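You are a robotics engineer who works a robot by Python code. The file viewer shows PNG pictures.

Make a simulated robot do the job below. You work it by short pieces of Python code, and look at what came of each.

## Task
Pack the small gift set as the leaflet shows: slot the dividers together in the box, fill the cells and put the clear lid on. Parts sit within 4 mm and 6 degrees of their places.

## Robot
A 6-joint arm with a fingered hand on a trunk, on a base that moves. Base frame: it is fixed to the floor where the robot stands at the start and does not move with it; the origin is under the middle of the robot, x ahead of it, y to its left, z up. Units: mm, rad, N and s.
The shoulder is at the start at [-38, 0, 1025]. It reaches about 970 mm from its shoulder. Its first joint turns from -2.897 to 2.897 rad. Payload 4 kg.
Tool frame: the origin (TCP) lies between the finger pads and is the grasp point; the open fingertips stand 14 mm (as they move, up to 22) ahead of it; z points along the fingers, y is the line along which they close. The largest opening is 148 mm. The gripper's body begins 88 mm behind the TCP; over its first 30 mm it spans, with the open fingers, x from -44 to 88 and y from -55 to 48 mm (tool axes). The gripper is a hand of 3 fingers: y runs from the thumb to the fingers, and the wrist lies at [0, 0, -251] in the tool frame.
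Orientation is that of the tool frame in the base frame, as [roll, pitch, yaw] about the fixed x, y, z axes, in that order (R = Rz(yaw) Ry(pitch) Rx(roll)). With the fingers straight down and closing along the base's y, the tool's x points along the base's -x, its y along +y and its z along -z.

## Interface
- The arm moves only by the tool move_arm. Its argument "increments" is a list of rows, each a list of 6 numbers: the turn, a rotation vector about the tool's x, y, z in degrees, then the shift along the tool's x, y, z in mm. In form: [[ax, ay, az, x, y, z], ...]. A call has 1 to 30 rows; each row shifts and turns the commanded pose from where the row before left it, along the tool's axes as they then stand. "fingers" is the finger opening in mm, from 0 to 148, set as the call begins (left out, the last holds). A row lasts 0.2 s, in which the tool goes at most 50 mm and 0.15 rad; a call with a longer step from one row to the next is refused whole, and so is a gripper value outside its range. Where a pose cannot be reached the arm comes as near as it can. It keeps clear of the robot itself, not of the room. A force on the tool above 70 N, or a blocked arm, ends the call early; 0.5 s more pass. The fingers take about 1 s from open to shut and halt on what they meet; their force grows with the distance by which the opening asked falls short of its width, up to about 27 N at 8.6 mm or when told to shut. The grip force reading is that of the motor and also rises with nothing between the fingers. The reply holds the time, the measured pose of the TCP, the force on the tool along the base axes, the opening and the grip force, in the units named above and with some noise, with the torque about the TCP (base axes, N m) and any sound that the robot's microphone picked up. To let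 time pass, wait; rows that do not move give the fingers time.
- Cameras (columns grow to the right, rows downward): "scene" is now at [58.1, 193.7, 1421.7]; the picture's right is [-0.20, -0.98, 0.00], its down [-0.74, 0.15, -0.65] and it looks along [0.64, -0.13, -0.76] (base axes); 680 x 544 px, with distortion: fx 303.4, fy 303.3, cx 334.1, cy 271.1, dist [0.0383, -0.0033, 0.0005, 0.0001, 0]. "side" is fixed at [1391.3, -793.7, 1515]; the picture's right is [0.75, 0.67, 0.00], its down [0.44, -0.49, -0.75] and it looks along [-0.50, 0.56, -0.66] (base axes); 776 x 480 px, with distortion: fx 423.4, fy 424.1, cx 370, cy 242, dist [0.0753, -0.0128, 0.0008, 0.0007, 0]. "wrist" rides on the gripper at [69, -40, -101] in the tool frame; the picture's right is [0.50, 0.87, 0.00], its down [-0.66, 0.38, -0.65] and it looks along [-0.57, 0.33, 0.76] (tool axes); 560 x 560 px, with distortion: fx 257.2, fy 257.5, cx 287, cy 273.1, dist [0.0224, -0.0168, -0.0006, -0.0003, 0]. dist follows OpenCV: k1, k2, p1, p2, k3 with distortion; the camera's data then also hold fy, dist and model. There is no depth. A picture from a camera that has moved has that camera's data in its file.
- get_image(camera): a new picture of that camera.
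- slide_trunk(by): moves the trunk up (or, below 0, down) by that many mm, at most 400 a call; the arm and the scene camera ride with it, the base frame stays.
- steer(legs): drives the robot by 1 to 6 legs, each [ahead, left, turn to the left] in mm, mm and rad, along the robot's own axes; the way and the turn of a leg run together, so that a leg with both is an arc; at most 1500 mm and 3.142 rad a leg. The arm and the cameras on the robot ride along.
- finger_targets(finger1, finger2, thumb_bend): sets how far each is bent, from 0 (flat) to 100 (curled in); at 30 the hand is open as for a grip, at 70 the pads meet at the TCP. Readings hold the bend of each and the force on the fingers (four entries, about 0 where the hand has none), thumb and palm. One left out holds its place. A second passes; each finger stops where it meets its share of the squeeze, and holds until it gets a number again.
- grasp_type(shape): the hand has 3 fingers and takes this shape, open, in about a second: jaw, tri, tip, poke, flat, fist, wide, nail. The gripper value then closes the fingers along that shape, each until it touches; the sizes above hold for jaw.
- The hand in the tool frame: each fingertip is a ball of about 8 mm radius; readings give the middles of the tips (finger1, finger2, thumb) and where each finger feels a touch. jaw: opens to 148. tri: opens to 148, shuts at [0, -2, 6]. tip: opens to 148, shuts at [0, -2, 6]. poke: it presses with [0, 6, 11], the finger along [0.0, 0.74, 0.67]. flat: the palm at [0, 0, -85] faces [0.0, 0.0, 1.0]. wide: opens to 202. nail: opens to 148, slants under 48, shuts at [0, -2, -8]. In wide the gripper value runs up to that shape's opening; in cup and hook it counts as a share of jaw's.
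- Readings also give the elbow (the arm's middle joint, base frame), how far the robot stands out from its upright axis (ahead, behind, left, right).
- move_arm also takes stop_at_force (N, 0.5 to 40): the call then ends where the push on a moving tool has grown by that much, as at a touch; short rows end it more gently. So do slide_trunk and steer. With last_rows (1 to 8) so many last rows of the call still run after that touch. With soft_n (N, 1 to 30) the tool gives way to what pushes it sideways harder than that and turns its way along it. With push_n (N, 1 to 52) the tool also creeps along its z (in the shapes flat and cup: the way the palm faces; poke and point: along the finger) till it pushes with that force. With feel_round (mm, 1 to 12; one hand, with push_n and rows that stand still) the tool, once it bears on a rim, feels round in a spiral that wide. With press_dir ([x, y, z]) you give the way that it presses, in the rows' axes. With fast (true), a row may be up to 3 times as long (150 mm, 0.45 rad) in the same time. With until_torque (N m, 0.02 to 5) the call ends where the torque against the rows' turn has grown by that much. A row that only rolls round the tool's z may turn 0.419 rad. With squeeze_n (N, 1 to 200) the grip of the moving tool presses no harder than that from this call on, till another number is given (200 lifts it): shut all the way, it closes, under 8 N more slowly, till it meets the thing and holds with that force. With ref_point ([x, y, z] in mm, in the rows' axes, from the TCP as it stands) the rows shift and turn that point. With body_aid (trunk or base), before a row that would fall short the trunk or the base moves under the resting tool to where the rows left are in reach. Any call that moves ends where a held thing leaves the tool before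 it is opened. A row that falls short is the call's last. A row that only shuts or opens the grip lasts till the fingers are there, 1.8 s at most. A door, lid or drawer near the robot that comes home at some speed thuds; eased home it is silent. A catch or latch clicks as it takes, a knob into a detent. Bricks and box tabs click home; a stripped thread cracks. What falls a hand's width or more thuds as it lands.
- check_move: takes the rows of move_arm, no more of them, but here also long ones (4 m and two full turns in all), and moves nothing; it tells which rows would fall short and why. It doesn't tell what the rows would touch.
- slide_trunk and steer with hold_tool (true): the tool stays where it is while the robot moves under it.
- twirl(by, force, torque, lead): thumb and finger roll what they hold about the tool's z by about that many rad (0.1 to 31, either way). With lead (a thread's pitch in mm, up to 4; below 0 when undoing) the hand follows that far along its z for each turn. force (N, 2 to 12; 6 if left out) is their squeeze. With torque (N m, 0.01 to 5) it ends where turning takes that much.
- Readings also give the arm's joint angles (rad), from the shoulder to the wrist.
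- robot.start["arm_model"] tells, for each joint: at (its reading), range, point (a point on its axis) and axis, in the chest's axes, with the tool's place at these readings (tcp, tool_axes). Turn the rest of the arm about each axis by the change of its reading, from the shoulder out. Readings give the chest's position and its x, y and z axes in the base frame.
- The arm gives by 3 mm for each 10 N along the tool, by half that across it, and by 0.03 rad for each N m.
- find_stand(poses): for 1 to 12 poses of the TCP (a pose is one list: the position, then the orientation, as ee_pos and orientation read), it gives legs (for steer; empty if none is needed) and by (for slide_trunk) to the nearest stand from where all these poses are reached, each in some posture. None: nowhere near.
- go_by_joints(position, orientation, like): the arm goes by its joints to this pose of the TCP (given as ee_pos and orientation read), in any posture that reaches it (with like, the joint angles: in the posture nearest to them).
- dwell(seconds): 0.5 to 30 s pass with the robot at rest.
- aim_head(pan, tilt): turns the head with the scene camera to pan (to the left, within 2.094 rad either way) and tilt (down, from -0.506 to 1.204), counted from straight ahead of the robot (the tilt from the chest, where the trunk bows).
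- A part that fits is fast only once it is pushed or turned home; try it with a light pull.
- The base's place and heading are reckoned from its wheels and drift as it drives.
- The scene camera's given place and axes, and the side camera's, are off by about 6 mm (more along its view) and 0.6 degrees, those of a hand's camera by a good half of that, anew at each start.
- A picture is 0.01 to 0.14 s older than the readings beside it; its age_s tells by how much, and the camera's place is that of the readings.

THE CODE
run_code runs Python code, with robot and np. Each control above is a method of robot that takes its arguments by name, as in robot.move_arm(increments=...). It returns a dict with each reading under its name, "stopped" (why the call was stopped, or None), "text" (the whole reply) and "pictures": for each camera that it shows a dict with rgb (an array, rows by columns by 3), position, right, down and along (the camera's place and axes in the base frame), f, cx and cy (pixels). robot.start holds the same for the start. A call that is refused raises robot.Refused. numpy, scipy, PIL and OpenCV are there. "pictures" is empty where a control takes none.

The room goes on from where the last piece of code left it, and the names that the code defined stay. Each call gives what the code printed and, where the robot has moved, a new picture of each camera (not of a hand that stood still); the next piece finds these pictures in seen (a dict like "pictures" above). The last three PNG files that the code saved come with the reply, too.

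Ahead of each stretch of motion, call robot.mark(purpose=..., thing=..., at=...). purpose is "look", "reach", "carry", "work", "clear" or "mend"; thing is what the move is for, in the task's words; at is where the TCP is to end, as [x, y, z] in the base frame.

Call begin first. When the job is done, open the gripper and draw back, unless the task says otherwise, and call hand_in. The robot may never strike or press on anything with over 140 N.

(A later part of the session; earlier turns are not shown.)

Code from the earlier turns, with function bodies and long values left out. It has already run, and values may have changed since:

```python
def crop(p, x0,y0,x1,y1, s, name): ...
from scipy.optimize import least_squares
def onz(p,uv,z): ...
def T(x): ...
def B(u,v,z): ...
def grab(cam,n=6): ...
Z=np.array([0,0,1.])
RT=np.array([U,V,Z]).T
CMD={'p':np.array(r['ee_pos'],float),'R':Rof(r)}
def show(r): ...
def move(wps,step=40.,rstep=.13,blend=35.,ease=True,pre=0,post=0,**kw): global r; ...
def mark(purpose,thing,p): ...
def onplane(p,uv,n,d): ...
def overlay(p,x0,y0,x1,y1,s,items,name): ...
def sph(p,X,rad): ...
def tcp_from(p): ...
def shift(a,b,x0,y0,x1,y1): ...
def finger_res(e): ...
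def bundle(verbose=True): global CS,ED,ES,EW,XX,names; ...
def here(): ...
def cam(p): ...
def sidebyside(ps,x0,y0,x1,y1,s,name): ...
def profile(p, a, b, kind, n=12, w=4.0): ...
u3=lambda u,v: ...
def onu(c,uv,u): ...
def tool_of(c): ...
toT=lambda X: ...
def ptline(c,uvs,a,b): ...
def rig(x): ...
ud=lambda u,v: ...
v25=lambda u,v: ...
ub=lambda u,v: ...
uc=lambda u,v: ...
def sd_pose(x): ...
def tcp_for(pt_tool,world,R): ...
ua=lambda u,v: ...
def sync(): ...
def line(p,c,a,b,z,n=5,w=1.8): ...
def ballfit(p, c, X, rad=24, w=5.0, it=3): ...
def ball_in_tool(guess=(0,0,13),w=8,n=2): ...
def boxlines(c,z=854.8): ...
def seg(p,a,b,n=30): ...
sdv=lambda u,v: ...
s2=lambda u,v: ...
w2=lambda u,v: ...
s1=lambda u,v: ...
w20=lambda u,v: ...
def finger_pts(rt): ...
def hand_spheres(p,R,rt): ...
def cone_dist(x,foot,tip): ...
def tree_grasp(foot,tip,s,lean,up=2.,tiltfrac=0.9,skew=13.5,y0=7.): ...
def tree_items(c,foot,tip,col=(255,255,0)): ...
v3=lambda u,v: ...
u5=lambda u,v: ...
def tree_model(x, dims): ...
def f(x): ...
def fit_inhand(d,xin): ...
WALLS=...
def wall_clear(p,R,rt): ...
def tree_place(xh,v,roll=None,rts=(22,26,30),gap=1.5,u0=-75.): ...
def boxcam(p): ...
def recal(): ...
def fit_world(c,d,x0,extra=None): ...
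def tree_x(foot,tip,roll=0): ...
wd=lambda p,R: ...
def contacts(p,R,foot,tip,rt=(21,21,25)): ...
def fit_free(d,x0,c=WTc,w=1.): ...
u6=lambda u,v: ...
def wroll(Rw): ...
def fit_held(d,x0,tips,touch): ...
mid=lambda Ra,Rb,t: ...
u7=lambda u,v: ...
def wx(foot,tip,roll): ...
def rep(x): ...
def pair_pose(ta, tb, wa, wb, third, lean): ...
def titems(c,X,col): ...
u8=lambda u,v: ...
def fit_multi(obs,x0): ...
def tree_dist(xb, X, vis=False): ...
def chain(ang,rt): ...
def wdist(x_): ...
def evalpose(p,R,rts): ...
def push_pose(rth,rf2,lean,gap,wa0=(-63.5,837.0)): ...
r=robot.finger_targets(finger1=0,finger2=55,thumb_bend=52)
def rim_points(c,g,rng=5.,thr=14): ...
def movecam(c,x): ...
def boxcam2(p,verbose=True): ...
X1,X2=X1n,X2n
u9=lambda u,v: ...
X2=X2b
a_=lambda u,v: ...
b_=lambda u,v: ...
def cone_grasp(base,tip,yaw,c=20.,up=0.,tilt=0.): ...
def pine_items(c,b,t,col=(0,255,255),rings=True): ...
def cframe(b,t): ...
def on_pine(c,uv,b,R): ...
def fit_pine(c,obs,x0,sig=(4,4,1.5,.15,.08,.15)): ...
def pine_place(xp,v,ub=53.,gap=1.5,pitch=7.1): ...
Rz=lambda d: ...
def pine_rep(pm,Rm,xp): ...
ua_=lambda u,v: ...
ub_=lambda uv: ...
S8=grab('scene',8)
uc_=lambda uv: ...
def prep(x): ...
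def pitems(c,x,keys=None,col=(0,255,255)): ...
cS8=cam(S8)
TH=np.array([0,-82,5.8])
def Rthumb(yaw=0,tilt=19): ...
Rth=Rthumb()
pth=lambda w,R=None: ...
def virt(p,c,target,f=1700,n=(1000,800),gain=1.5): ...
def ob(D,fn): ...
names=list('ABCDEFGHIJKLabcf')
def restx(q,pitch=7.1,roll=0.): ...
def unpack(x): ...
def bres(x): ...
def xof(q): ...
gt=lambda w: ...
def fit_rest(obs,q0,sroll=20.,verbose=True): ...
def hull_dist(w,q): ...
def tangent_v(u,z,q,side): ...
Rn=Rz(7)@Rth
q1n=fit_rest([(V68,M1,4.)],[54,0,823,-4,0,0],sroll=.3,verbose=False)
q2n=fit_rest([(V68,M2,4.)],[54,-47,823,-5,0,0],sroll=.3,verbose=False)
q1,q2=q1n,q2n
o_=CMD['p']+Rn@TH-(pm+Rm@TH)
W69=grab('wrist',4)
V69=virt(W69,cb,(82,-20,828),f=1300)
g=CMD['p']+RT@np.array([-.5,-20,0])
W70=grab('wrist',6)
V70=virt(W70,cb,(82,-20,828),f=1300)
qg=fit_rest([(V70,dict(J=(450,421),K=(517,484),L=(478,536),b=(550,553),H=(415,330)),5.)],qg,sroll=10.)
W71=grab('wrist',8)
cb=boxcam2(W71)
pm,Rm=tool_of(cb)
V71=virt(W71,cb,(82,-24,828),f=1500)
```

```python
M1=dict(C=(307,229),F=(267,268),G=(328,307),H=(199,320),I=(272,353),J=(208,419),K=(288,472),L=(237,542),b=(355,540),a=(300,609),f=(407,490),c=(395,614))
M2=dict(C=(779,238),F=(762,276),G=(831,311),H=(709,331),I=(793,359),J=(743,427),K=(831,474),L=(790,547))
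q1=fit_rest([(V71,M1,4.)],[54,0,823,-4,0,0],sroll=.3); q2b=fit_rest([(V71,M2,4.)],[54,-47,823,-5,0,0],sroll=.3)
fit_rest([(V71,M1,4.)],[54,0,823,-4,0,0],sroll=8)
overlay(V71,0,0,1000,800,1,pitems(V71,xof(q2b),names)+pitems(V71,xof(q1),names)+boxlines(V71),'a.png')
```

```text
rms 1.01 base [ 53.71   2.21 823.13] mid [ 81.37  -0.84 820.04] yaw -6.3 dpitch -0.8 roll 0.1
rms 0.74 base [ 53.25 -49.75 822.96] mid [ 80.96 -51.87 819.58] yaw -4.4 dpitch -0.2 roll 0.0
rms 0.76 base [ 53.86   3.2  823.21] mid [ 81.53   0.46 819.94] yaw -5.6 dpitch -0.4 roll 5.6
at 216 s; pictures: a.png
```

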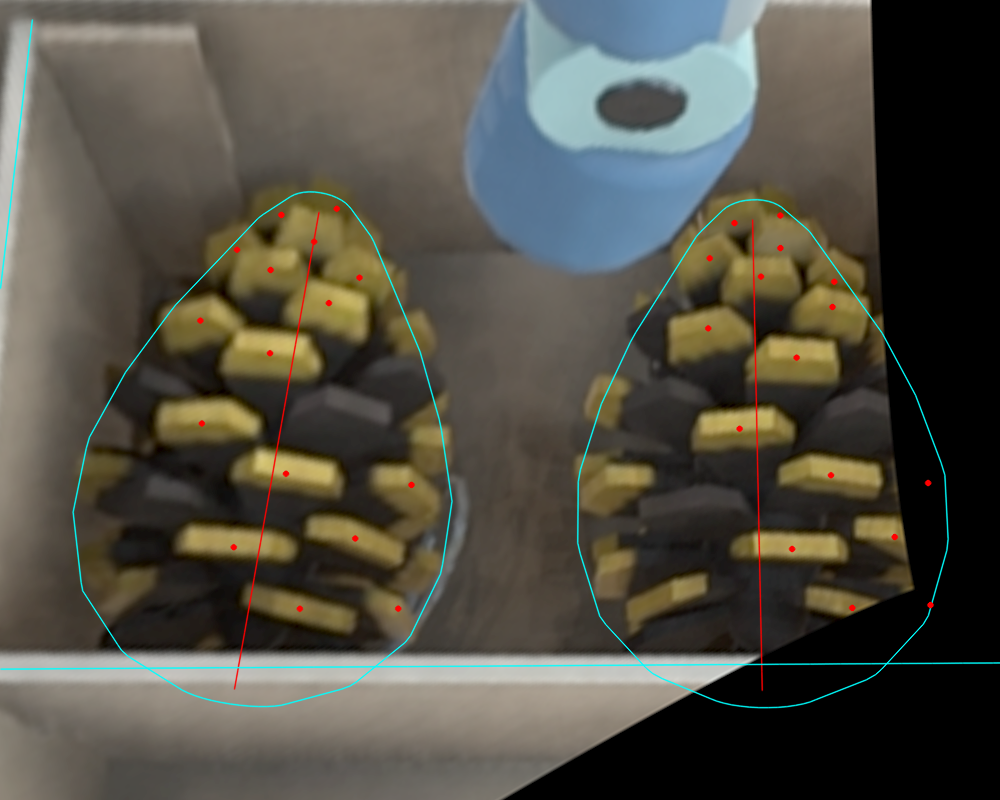

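```python
o_=CMD['p']+Rth@TH-(pm+Rm@TH); print(RT.T@o_); offT=.5*o_+.5*RT@np.array([1.2,-.6,-1.])
mark('mend','first pine cone',gt((81,6,843)))
move([(gt((84,-8,855)),Rth),(gt((81.5,-3,850)),Rth)],step=14,blend=6)
move([(gt((81.5,-3,841)),Rth)],step=1.5,ease=False,stop_at_force=1.5)
CMD['R']=Rth.copy(); recal()
g=CMD['p']+RT@np.array([0,8,0])
move([(g,Rth)],step=1.2,ease=False,pre=1,push_n=2)
W72=grab('wrist',6); cb=boxcam2(W72); pm,Rm=tool_of(cb); print('thumb',T(pm+Rm@TH))
V72=virt(W72,cb,(82,0,828),f=1400)
qg=np.array([53.6,2.5,823,-4,0,-18.])
overlay(V72,0,0,1000,800,1,pitems(V72,xof(qg),names)+boxlines(V72),'a.png')
```

```text
[ 0.16  0.08 -1.02]
t 216.6 tcp [ 82.93  72.14 880.9 ] err [ 0.74 -0.25 -0.27] rot err [0.29, 0.11, -0.07] F [ 0.81 -0.15  1.1 ] M [0.0, 0.03, -0.02] w 147.1 grip 0.0 [0.0, 0.0, 0.0, 0.0, 0.1, 0.0] tips [[71.0, 41.2, 5.8], [-71.3, 41.1, 5.5], [-0.1, -81.6, 6.3]] j [-0.164, 0.279, 0.0, 1.925, 0.436, 0.794, -1.861] stopped None
   > joints allow a turn about the tool's z of: [4.887, -1.047]
t 218.5 tcp [ 81.87  71.52 875.3 ] err [-0.31 -0.86  3.13] rot err [0.29, 0.06, -0.01] F [-0.27 -0.1   0.6 ] M [-0.05, 0.03, -0.01] w 147.1 grip 0.0 [0.1, 0.1, 0.0, 0.0, 0.7, 0.1] tips [[71.0, 41.2, 5.8], [-71.3, 41.1, 5.5], [-0.1, -81.6, 6.3]] j [-0.161, 0.291, 0.0, 1.93, 0.443, 0.778, -1.873] stopped stopped in row 6: the force on the tool changed by as much as was asked; the commanded pose now lies on the row's line, as far along as the tool got
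   > touch: [-, -, [0.5, -83.7, 14.1]]
   > joints allow a turn about the tool's z of: [4.887, -1.047]
   > stopped in row 6: the force on the tool changed by as much as was asked; the commanded pose now lies on the row's line, as far along as the tool got
recal [ 0.41  0.41 -0.5 ]
t 220.6 tcp [ 82.67  78.53 875.1 ] err [ 0.39 -1.4   0.3 ] rot err [-0.12, 0.0, -0.07] F [ 1.85 -1.95  2.6 ] M [-0.24, -0.01, 0.07] w 147.0 grip 0.0 [0.0, 0.0, 0.1, 0.0, 3.2, 0.0] tips [[71.0, 41.2, 5.8], [-71.3, 41.1, 5.5], [0.3, -82.6, 4.8]] j [-0.182, 0.291, 0.0, 1.929, 0.431, 0.771, -1.845] stopped None
   > touch: [-, -, [4.0, -88.7, 10.5]]
   > joints allow a turn about the tool's z of: [4.887, -1.047]
cam shift [ 0.66 -1.37  0.76] rot [-0.29  0.25 -0.06] {1: (19, 0.01), 2: (21, -0.06), 4: (10, 0.4), 5: (24, 0.01)}
thumb [ 81.87   1.6  843.71]
at 221 s; pictures: scene, wrist, side, a.png
```

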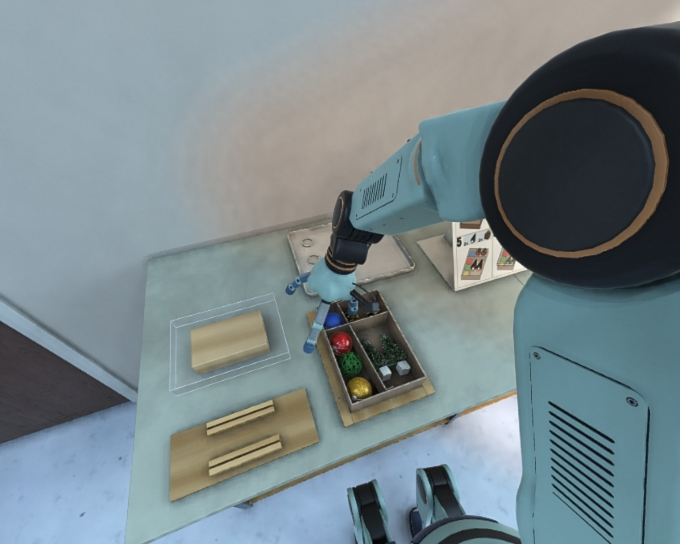

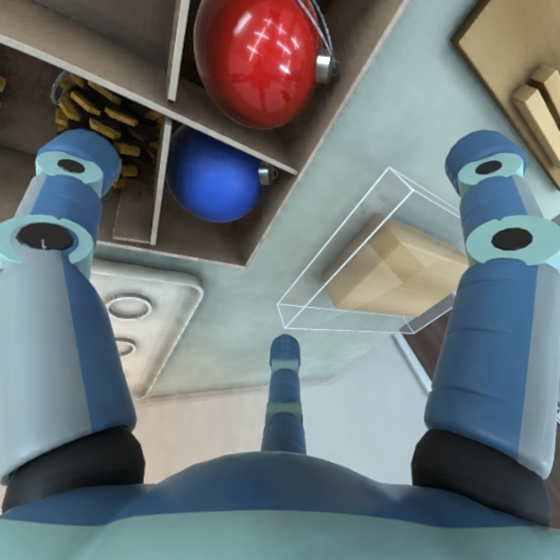

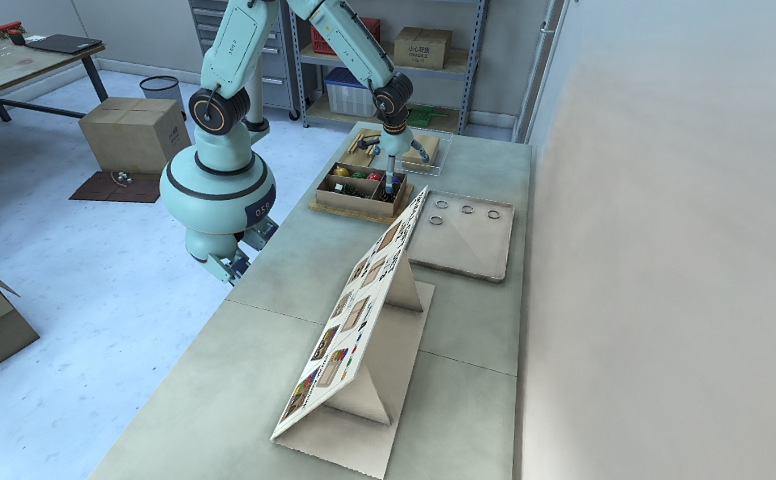

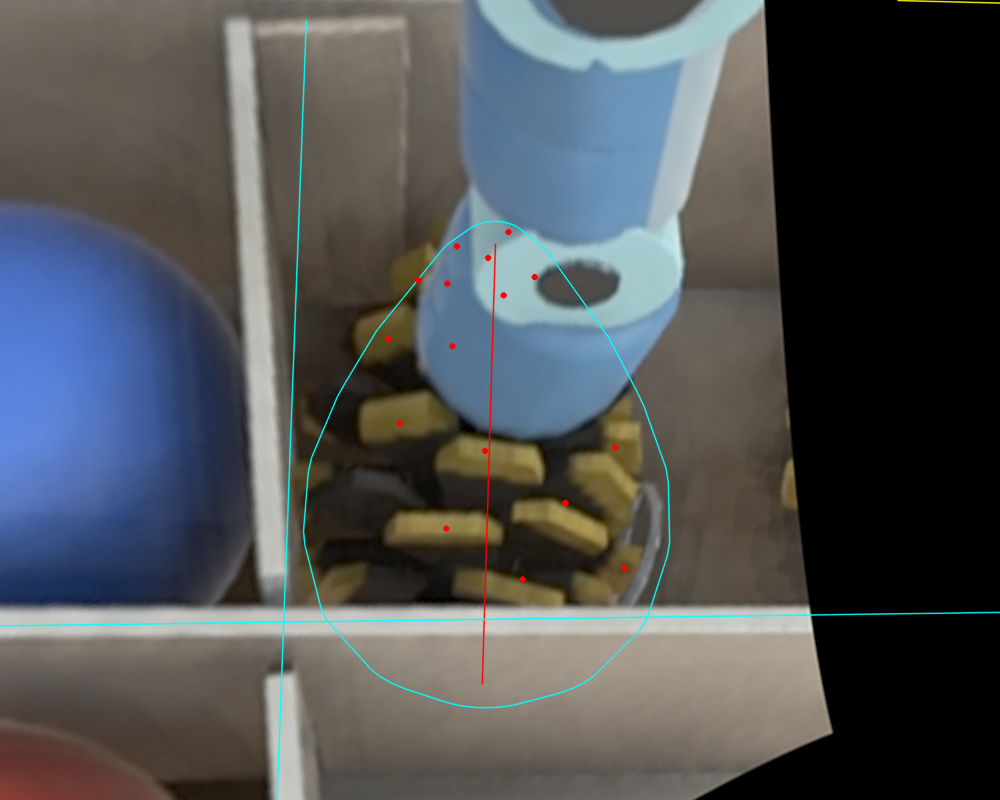

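```python
CMD['R']=Rth.copy(); recal()
move([(CMD['p']+RT@np.array([0,-2,8]),Rth),(gt((70,-12,875)),Rth)],step=8,blend=5,post=1)
W73=grab('wrist',8); c73=cam(W73)
S9=grab('scene',8); cS9=cam(S9)
overlay(S9,305,280,435,420,7,boxlines(cS9),'a.png')
overlay(S8,305,280,435,420,7,boxlines(cS8),'b.png')
overlay(W73,0,0,420,300,2.5,boxlines(c73),'c.png')
```

```text
recal [-0.03  0.75 -0.99]
t 222.3 tcp [ 71.65  62.46 906.6 ] err [ 0.97 -0.92  0.43] rot err [0.4, -0.06, -0.12] F [-0.03 -0.54  1.1 ] M [-0.0, 0.02, 0.01] w 147.5 grip 0.1 [0.0, 0.0, 0.1, 0.0, 0.1, 0.0] tips [[71.0, 41.2, 5.8], [-71.3, 41.1, 5.5], [1.0, -81.8, 6.0]] j [-0.145, 0.211, 0.0, 1.95, 0.424, 0.84, -1.857] stopped None
   > joints allow a turn about the tool's z of: [4.887, -1.047]
at 222 s; pictures: scene, wrist, side, a.png, b.png, c.png
```

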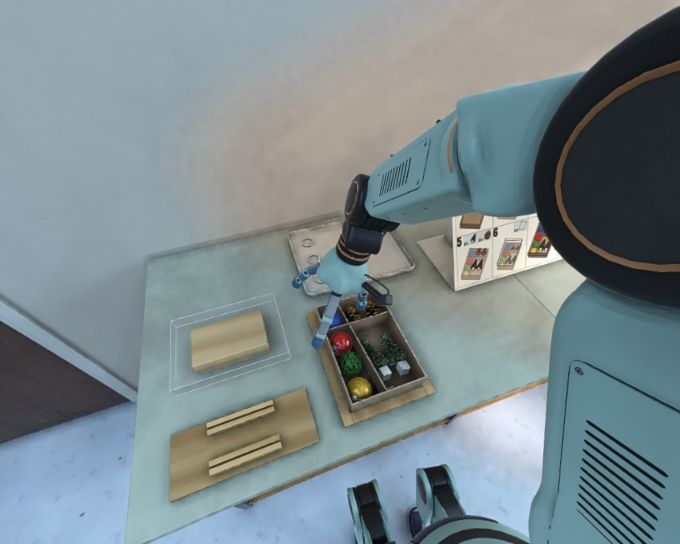

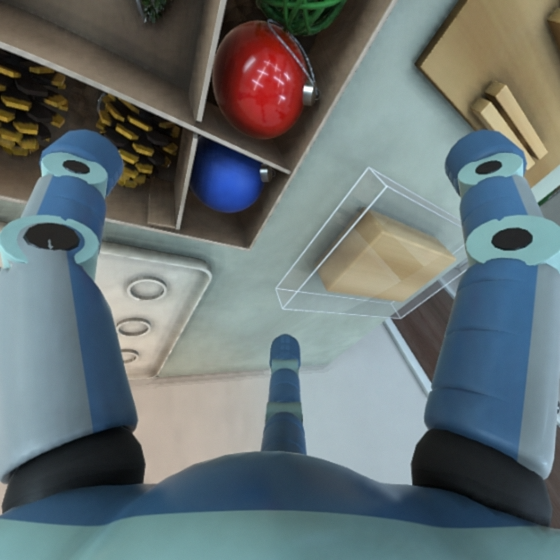

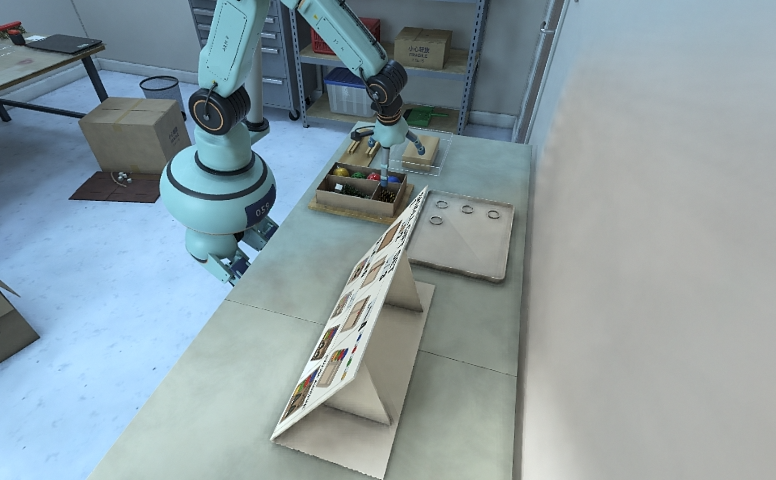

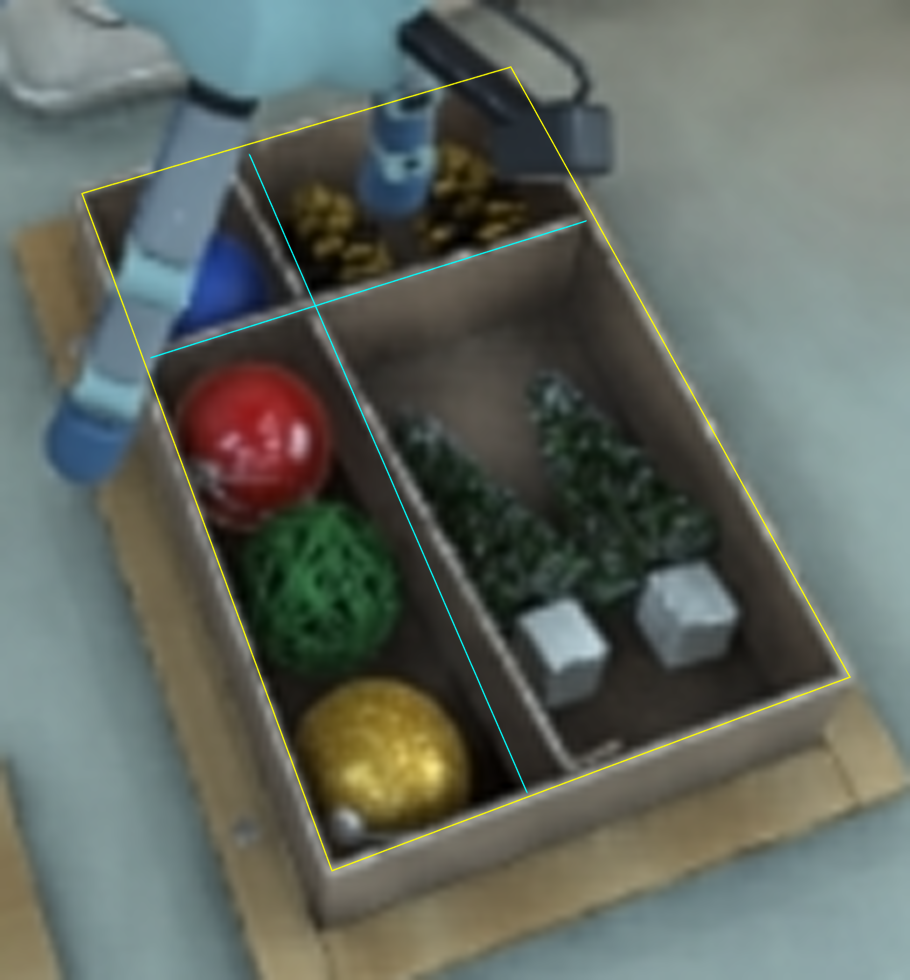

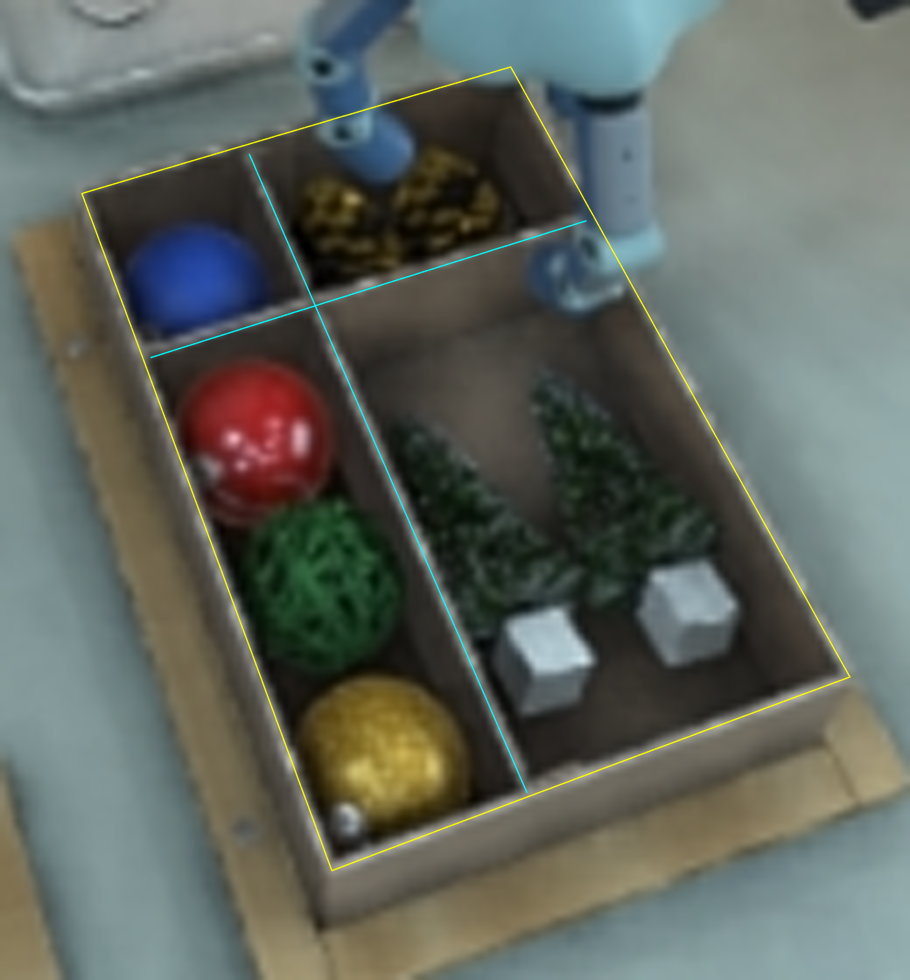

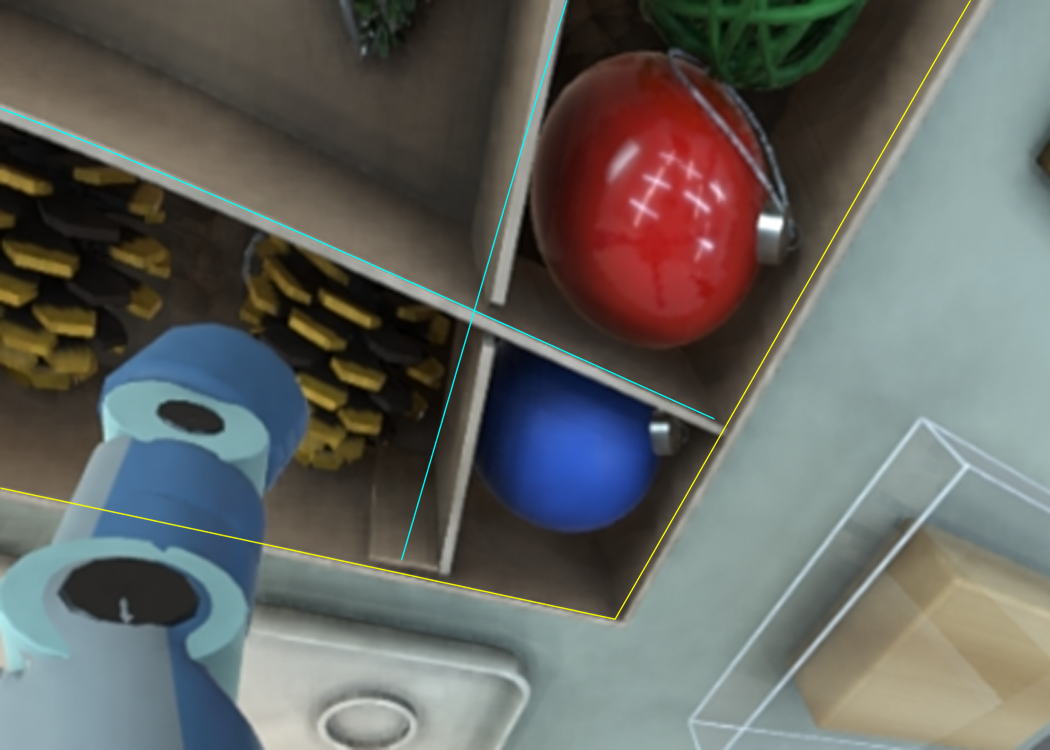

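```python
WALLS0=list(WALLS)
def with_walls(idx,fn):
    global WALLS
    old=WALLS; WALLS=[old[i] for i in idx]
    try: return fn()
    finally: WALLS=old
def fit_line(p,c,wall,rng=6.):
    global WALLS
    old=WALLS; WALLS=[wall]
    try: pts=rim_points(c,p['rgb'].astype(np.float32),rng)
    finally: WALLS=old
    Q=np.array([T(onz(c,q[1],wall[2]-.3)) for q in pts]); return Q
def div_line(p,c,guess,rng=4.):
    Q=fit_line(p,c,((-103,guess[0]),(110,guess[1]),853.3),rng)
    s=least_squares(lambda x:(x[0]+(x[1]-x[0])*(Q[:,0]+103)/213-Q[:,1])/.3,np.array(guess,float),loss='cauchy'); f=lambda u:s.x[0]+(s.x[1]-s.x[0])*(u+103)/213
    print('divider n',len(Q),'u',Q[:,0].min().round(),Q[:,0].max().round(),'front',f(-103).round(1),'mid',f(3.5).round(1),'slot',f(50.5).round(1),'back',f(110).round(1),'deg',np.degrees(np.arctan((s.x[1]-s.x[0])/213)).round(2)); return s.x
cb=with_walls([0,1,2,3,5],lambda:boxcam2(W73)); pm,Rm=tool_of(cb); print('thumb',T(pm+Rm@TH),RT.T@(CMD['p']+Rth@TH-(pm+Rm@TH)))
dl=div_line(W73,cb,(8,27))
WALLS=list(WALLS0); WALLS[4]=((-103,dl[0]),(110,dl[1]),853.3)
V73=virt(W73,cb,(70,20,840),f=1100)
overlay(V73,0,0,1000,800,1,boxlines(V73)+[('line',seg(V73,B(-103,dl[0],853),B(110,dl[1],853)),(255,0,255))]+[('line',sph(V73,B(80,51,826),23.5),(255,255,0))],'a.png')
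```

```text
cam shift [ 0.01 -1.74 -0.51] rot [-0.43  0.31  0.07] {1: (25, 0.01), 2: (23, -0.01), 4: (31, -0.02)}
thumb [ 70.3  -12.64 874.22] [ 0.38  0.38 -0.23]
divider n 18 u 11.0 100.0 front 5.7 mid 15.9 slot 20.4 back 26.1 deg 5.47
at 222 s; pictures: a.png
```

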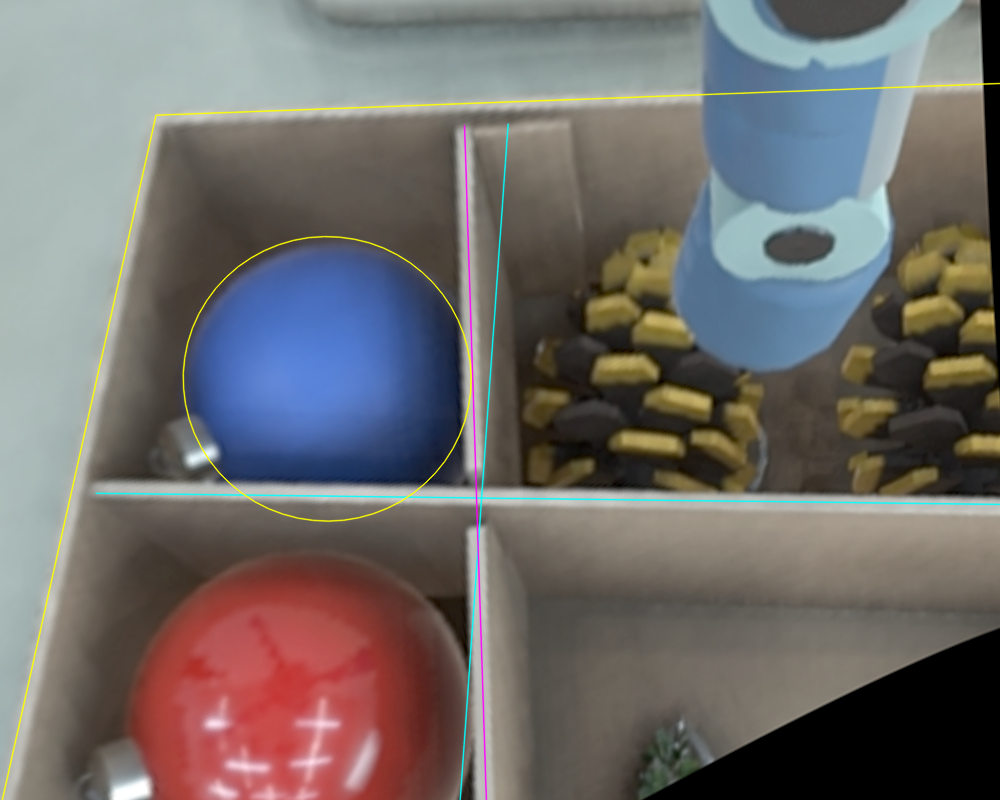

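```python
q1=fit_rest([(V73,dict(I=(662,328),J=(626,370),K=(678,403),L=(646,441),b=(723,445),a=(686,483),H=(612,314),f=(741,415)),3.)],[54,2,823,-3,0,0],sroll=.3)
fit_rest([(V73,dict(I=(662,328),J=(626,370),K=(678,403),L=(646,441),b=(723,445),a=(686,483),H=(612,314),f=(741,415)),3.)],[54,2,823,-3,0,0],sroll=10)
V73b=virt(W73,cb,(80,20,830),f=1700)
overlay(V73b,0,0,1000,800,1,pitems(V73b,xof(q1),names)+[('line',seg(V73b,B(50,dl[0]+(dl[1]-dl[0])*153/213-1.1,z),B(110,dl[1]-1.1,z)),(255,0,255)) for z in (802,820)],'a.png')
```

```text
rms 1.07 base [ 53.4   -0.09 822.99] mid [ 80.96  -3.04 819.05] yaw -6.1 dpitch 1.0 roll 0.0
rms 0.81 base [ 53.63   0.87 822.9 ] mid [ 81.24  -1.26 818.8 ] yaw -4.4 dpitch 1.3 roll 6.2
at 222 s; pictures: a.png
```

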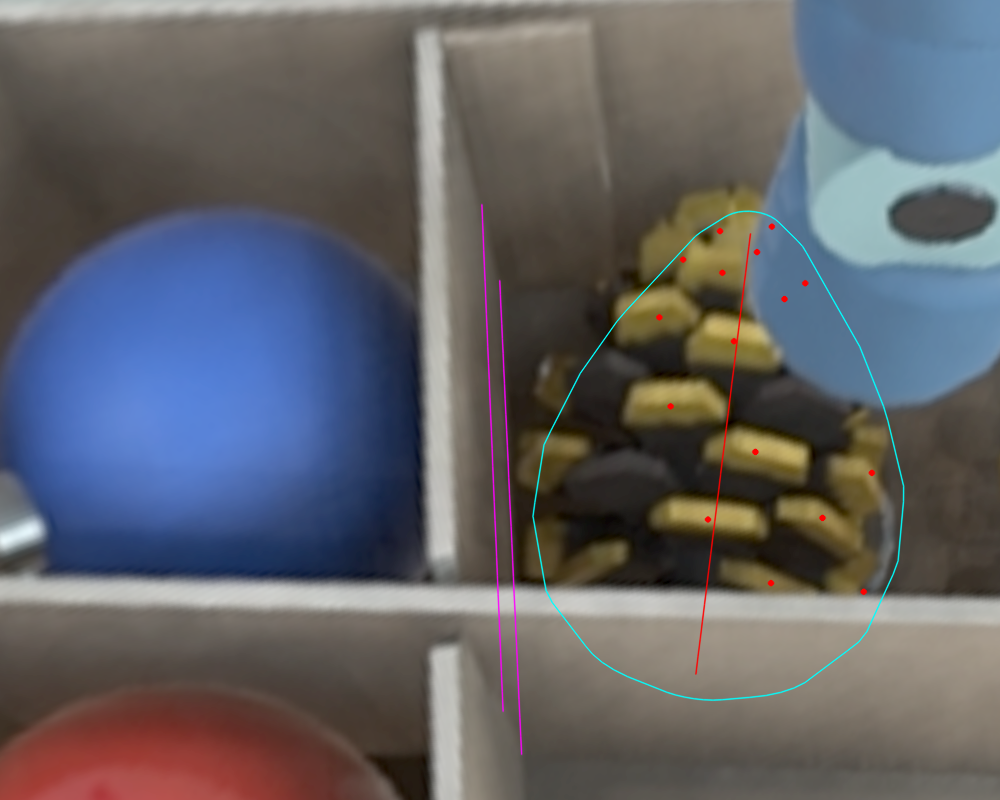

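```python
offT=RT@np.array([.6,0,-.5])
mark('mend','long divider',gt((-86,10,850)))
move([(gt((-70,-9,877)),Rth),(gt((-86,-8,866)),Rth)],step=32,blend=12,post=1)
W74=grab('wrist',6); cb=boxcam2(W74); pm,Rm=tool_of(cb); print('thumb',T(pm+Rm@TH),RT.T@(CMD['p']+Rth@TH-(pm+Rm@TH)))
dl=div_line(W74,cb,dl)
V74=virt(W74,cb,(-40,-5,835),f=900)
overlay(V74,0,0,1000,800,1,boxlines(V74)+titems(V74,X1,(255,0,0))+titems(V74,X2,(255,0,0)),'a.png')
```

```text
t 224.0 tcp [-84.41  69.13 899.2 ] err [0.99 1.49 1.52] rot err [0.4, -0.17, -0.12] F [ 0.8   0.29 -0.4 ] M [0.01, -0.0, 0.01] w 147.5 grip 0.1 [0.0, 0.0, 0.0, 0.0, 0.0, 0.0] tips [[71.0, 41.2, 5.8], [-71.3, 41.1, 5.5], [1.0, -81.8, 6.0]] j [-0.166, -0.103, 0.0, 2.449, 0.513, 0.665, -1.958] stopped None
   > joints allow a turn about the tool's z of: [4.887, -1.047]
cam shift [ 1.59 -1.8  -0.25] rot [0.03 0.4  0.04] {0: (29, 0.03), 1: (4, 0.26), 2: (37, -0.05), 4: (39, 0.0), 5: (17, 0.11)}
thumb [-83.64  -7.41 866.61] [-1.76 -0.59 -1.11]
divider n 39 u -93.0 100.0 front 5.9 mid 15.9 slot 20.3 back 25.9 deg 5.36
at 224 s; pictures: scene, wrist, side, a.png
```

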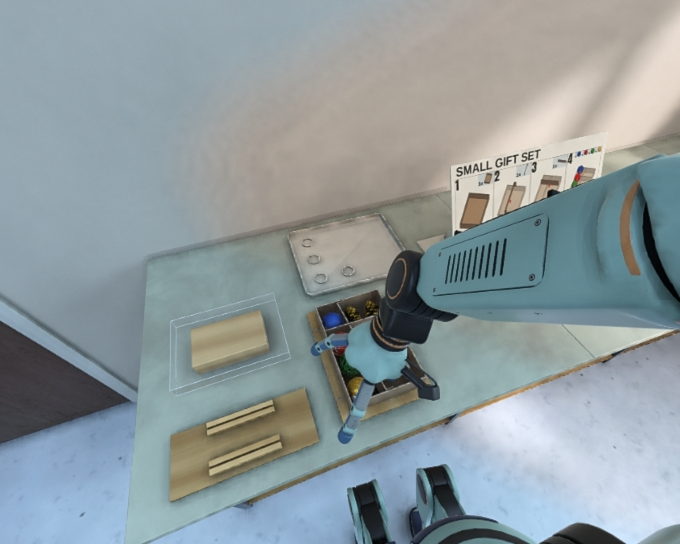

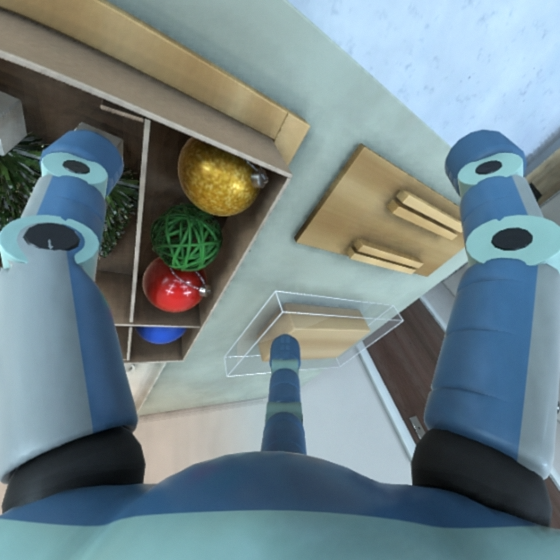

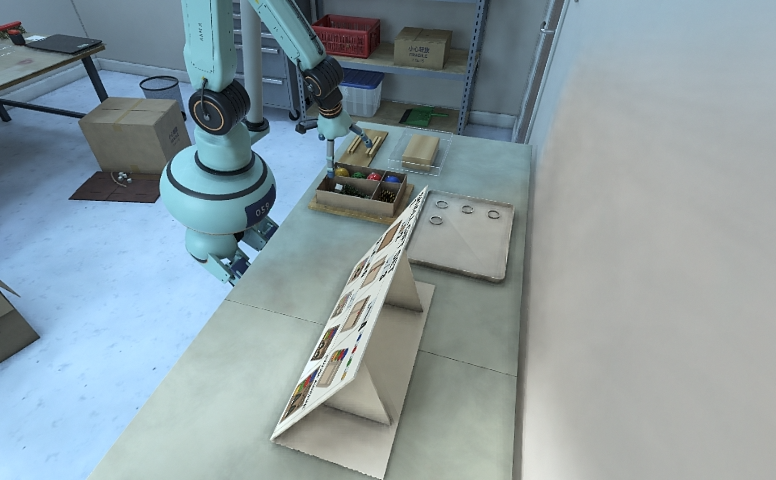

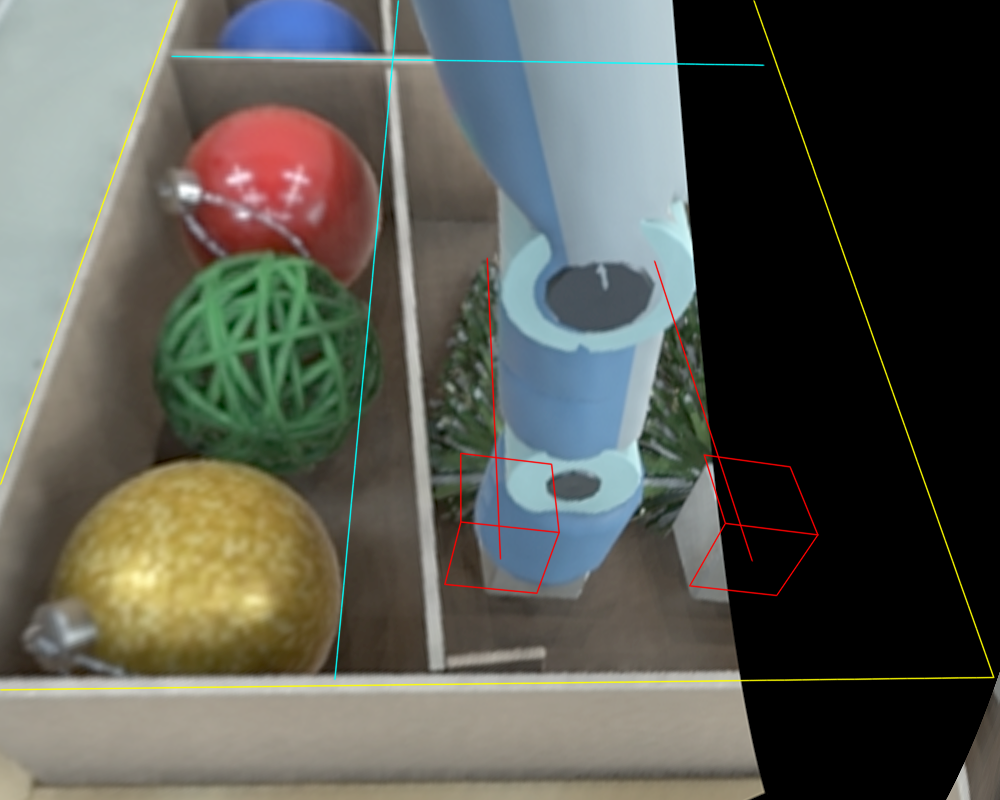

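```python
offT=CMD['p']+Rth@TH-(pm+Rm@TH)
move([(gt((-86.3,-6,851.5)),Rth),(gt((-86.3,9.3,851.5)),Rth)],step=4,blend=3,ease=False,post=1,stop_at_force=3)
if r['stopped']: CMD['R']=Rth.copy(); recal()
W75=grab('wrist',6); cb=with_walls([0,1,2,3,5],lambda:boxcam2(W75)); pm,Rm=tool_of(cb); print('thumb',T(pm+Rm@TH))
dl=div_line(W75,cb,(20,20),rng=5)
V75=virt(W75,cb,(-40,5,835),f=900)
overlay(V75,0,0,1000,800,1,boxlines(V75)+titems(V75,X1,(255,0,0))+titems(V75,X2,(255,0,0)),'a.png')
```

```text
t 226.0 tcp [-87.75  84.86 884.4 ] err [0.31 0.51 1.83] rot err [0.34, 0.06, -0.12] F [-0.65  0.74  0.2 ] M [0.0, -0.01, 0.0] w 147.5 grip 0.0 [0.1, 0.0, 0.0, 0.1, 0.1, 0.1] tips [[71.0, 41.2, 5.8], [-71.3, 41.1, 5.5], [1.0, -81.8, 6.0]] j [-0.225, -0.065, 0.0, 2.471, 0.545, 0.593, -1.946] stopped None
   > joints allow a turn about the tool's z of: [4.887, -1.047]
cam shift [ 1.94 -0.8  -0.16] rot [-0.22  0.14 -0.12] {0: (24, 0.02), 1: (2, 0.04), 2: (39, 0.03), 4: (11, -0.07)}
thumb [-87.09   9.57 850.68]
divider n 24 u -93.0 21.0 front 18.5 mid 20.6 slot 21.5 back 22.6 deg 1.11
at 227 s; pictures: scene, wrist, side, a.png
```

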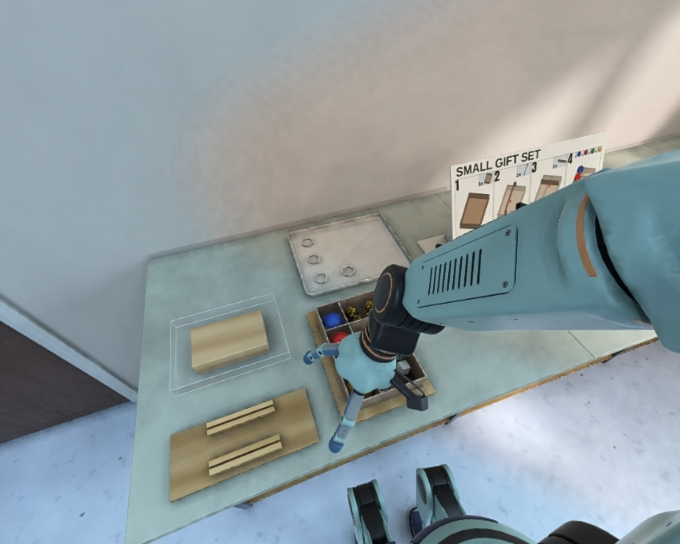

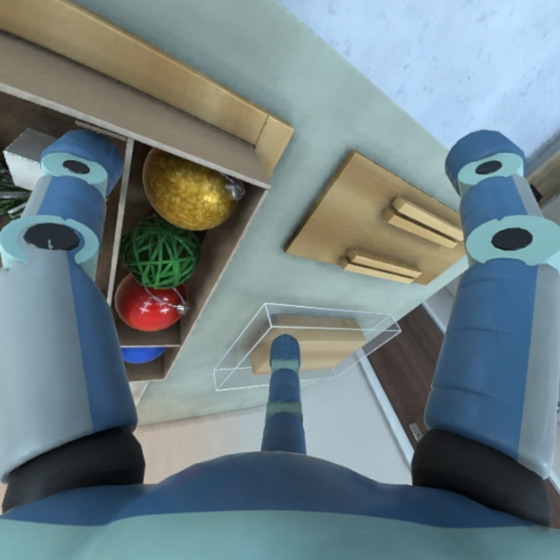

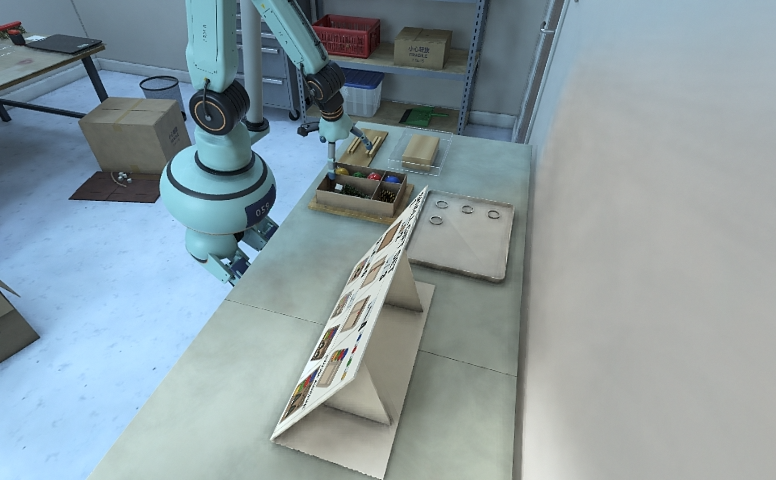

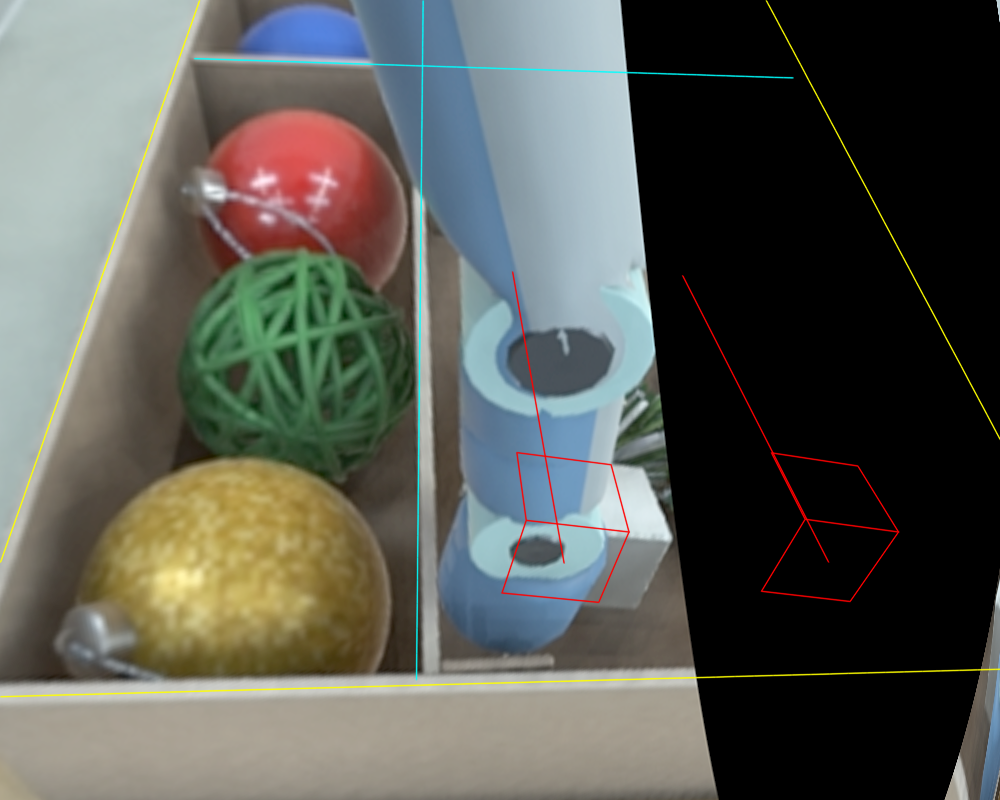

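```python
pw=robot.get_image(camera='wrist'); print(type(pw), list(pw.keys()))
ps=robot.get_image(camera='scene'); pd=robot.get_image(camera='side')
def PP(x,n):
    return x['pictures'][n] if 'pictures' in x else x
pw,ps,pd=PP(pw,'wrist'),PP(ps,'scene'),PP(pd,'side')
crop(pw,0,0,560,560,2,'a_w.png'); crop(ps,150,120,520,400,3,'a_s.png'); crop(pd,250,100,560,340,3.5,'a_d.png')
print(r['text'])
```

```text
<class 'dict'> ['stopped', 'text', 'taken', 'pictures']
t: 226.0
ee_pos: [596.2, -18.9, 884.4]
orientation: [2.804, -0.001, -2.713]
ft_force: [-0.9, 0.4, 0.2]
ft_torque: [0.01, -0.01, 0.0]
width: 147.5
finger_force: 0.0
shape: jaw
bend: [30.0, 30.0, 30.0]
finger forces: [0.1, 0.0, 0.0, 0.1, 0.1, 0.1]
fingertips: [[71.0, 41.2, 5.8], [-71.3, 41.1, 5.5], [1.0, -81.8, 6.0]]
joint angles: [-0.225, -0.065, 0.0, 2.471, 0.545, 0.593, -1.946]
elbow: [450.9, -210.6, 1392.3]
joints allow a turn about the tool's z of: [4.887, -1.047]
trunk travel left (down, up): [-178.0, 139.0]
robot x, y, heading: [406.5, -225.5, 0.295]
stands out: [317.0, 313.0, 348.0, 260.0]
chest position: [343.5, -245.3, 1032.1]
chest axes: [[0.9401, 0.2854, -0.1865], [-0.2905, 0.9569, 0.0], [0.1785, 0.0542, 0.9824]]
head pan, tilt: [-0.202, 0.86]
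stops so far: 1
at 230 s; pictures: a_w.png, a_s.png, a_d.png
```

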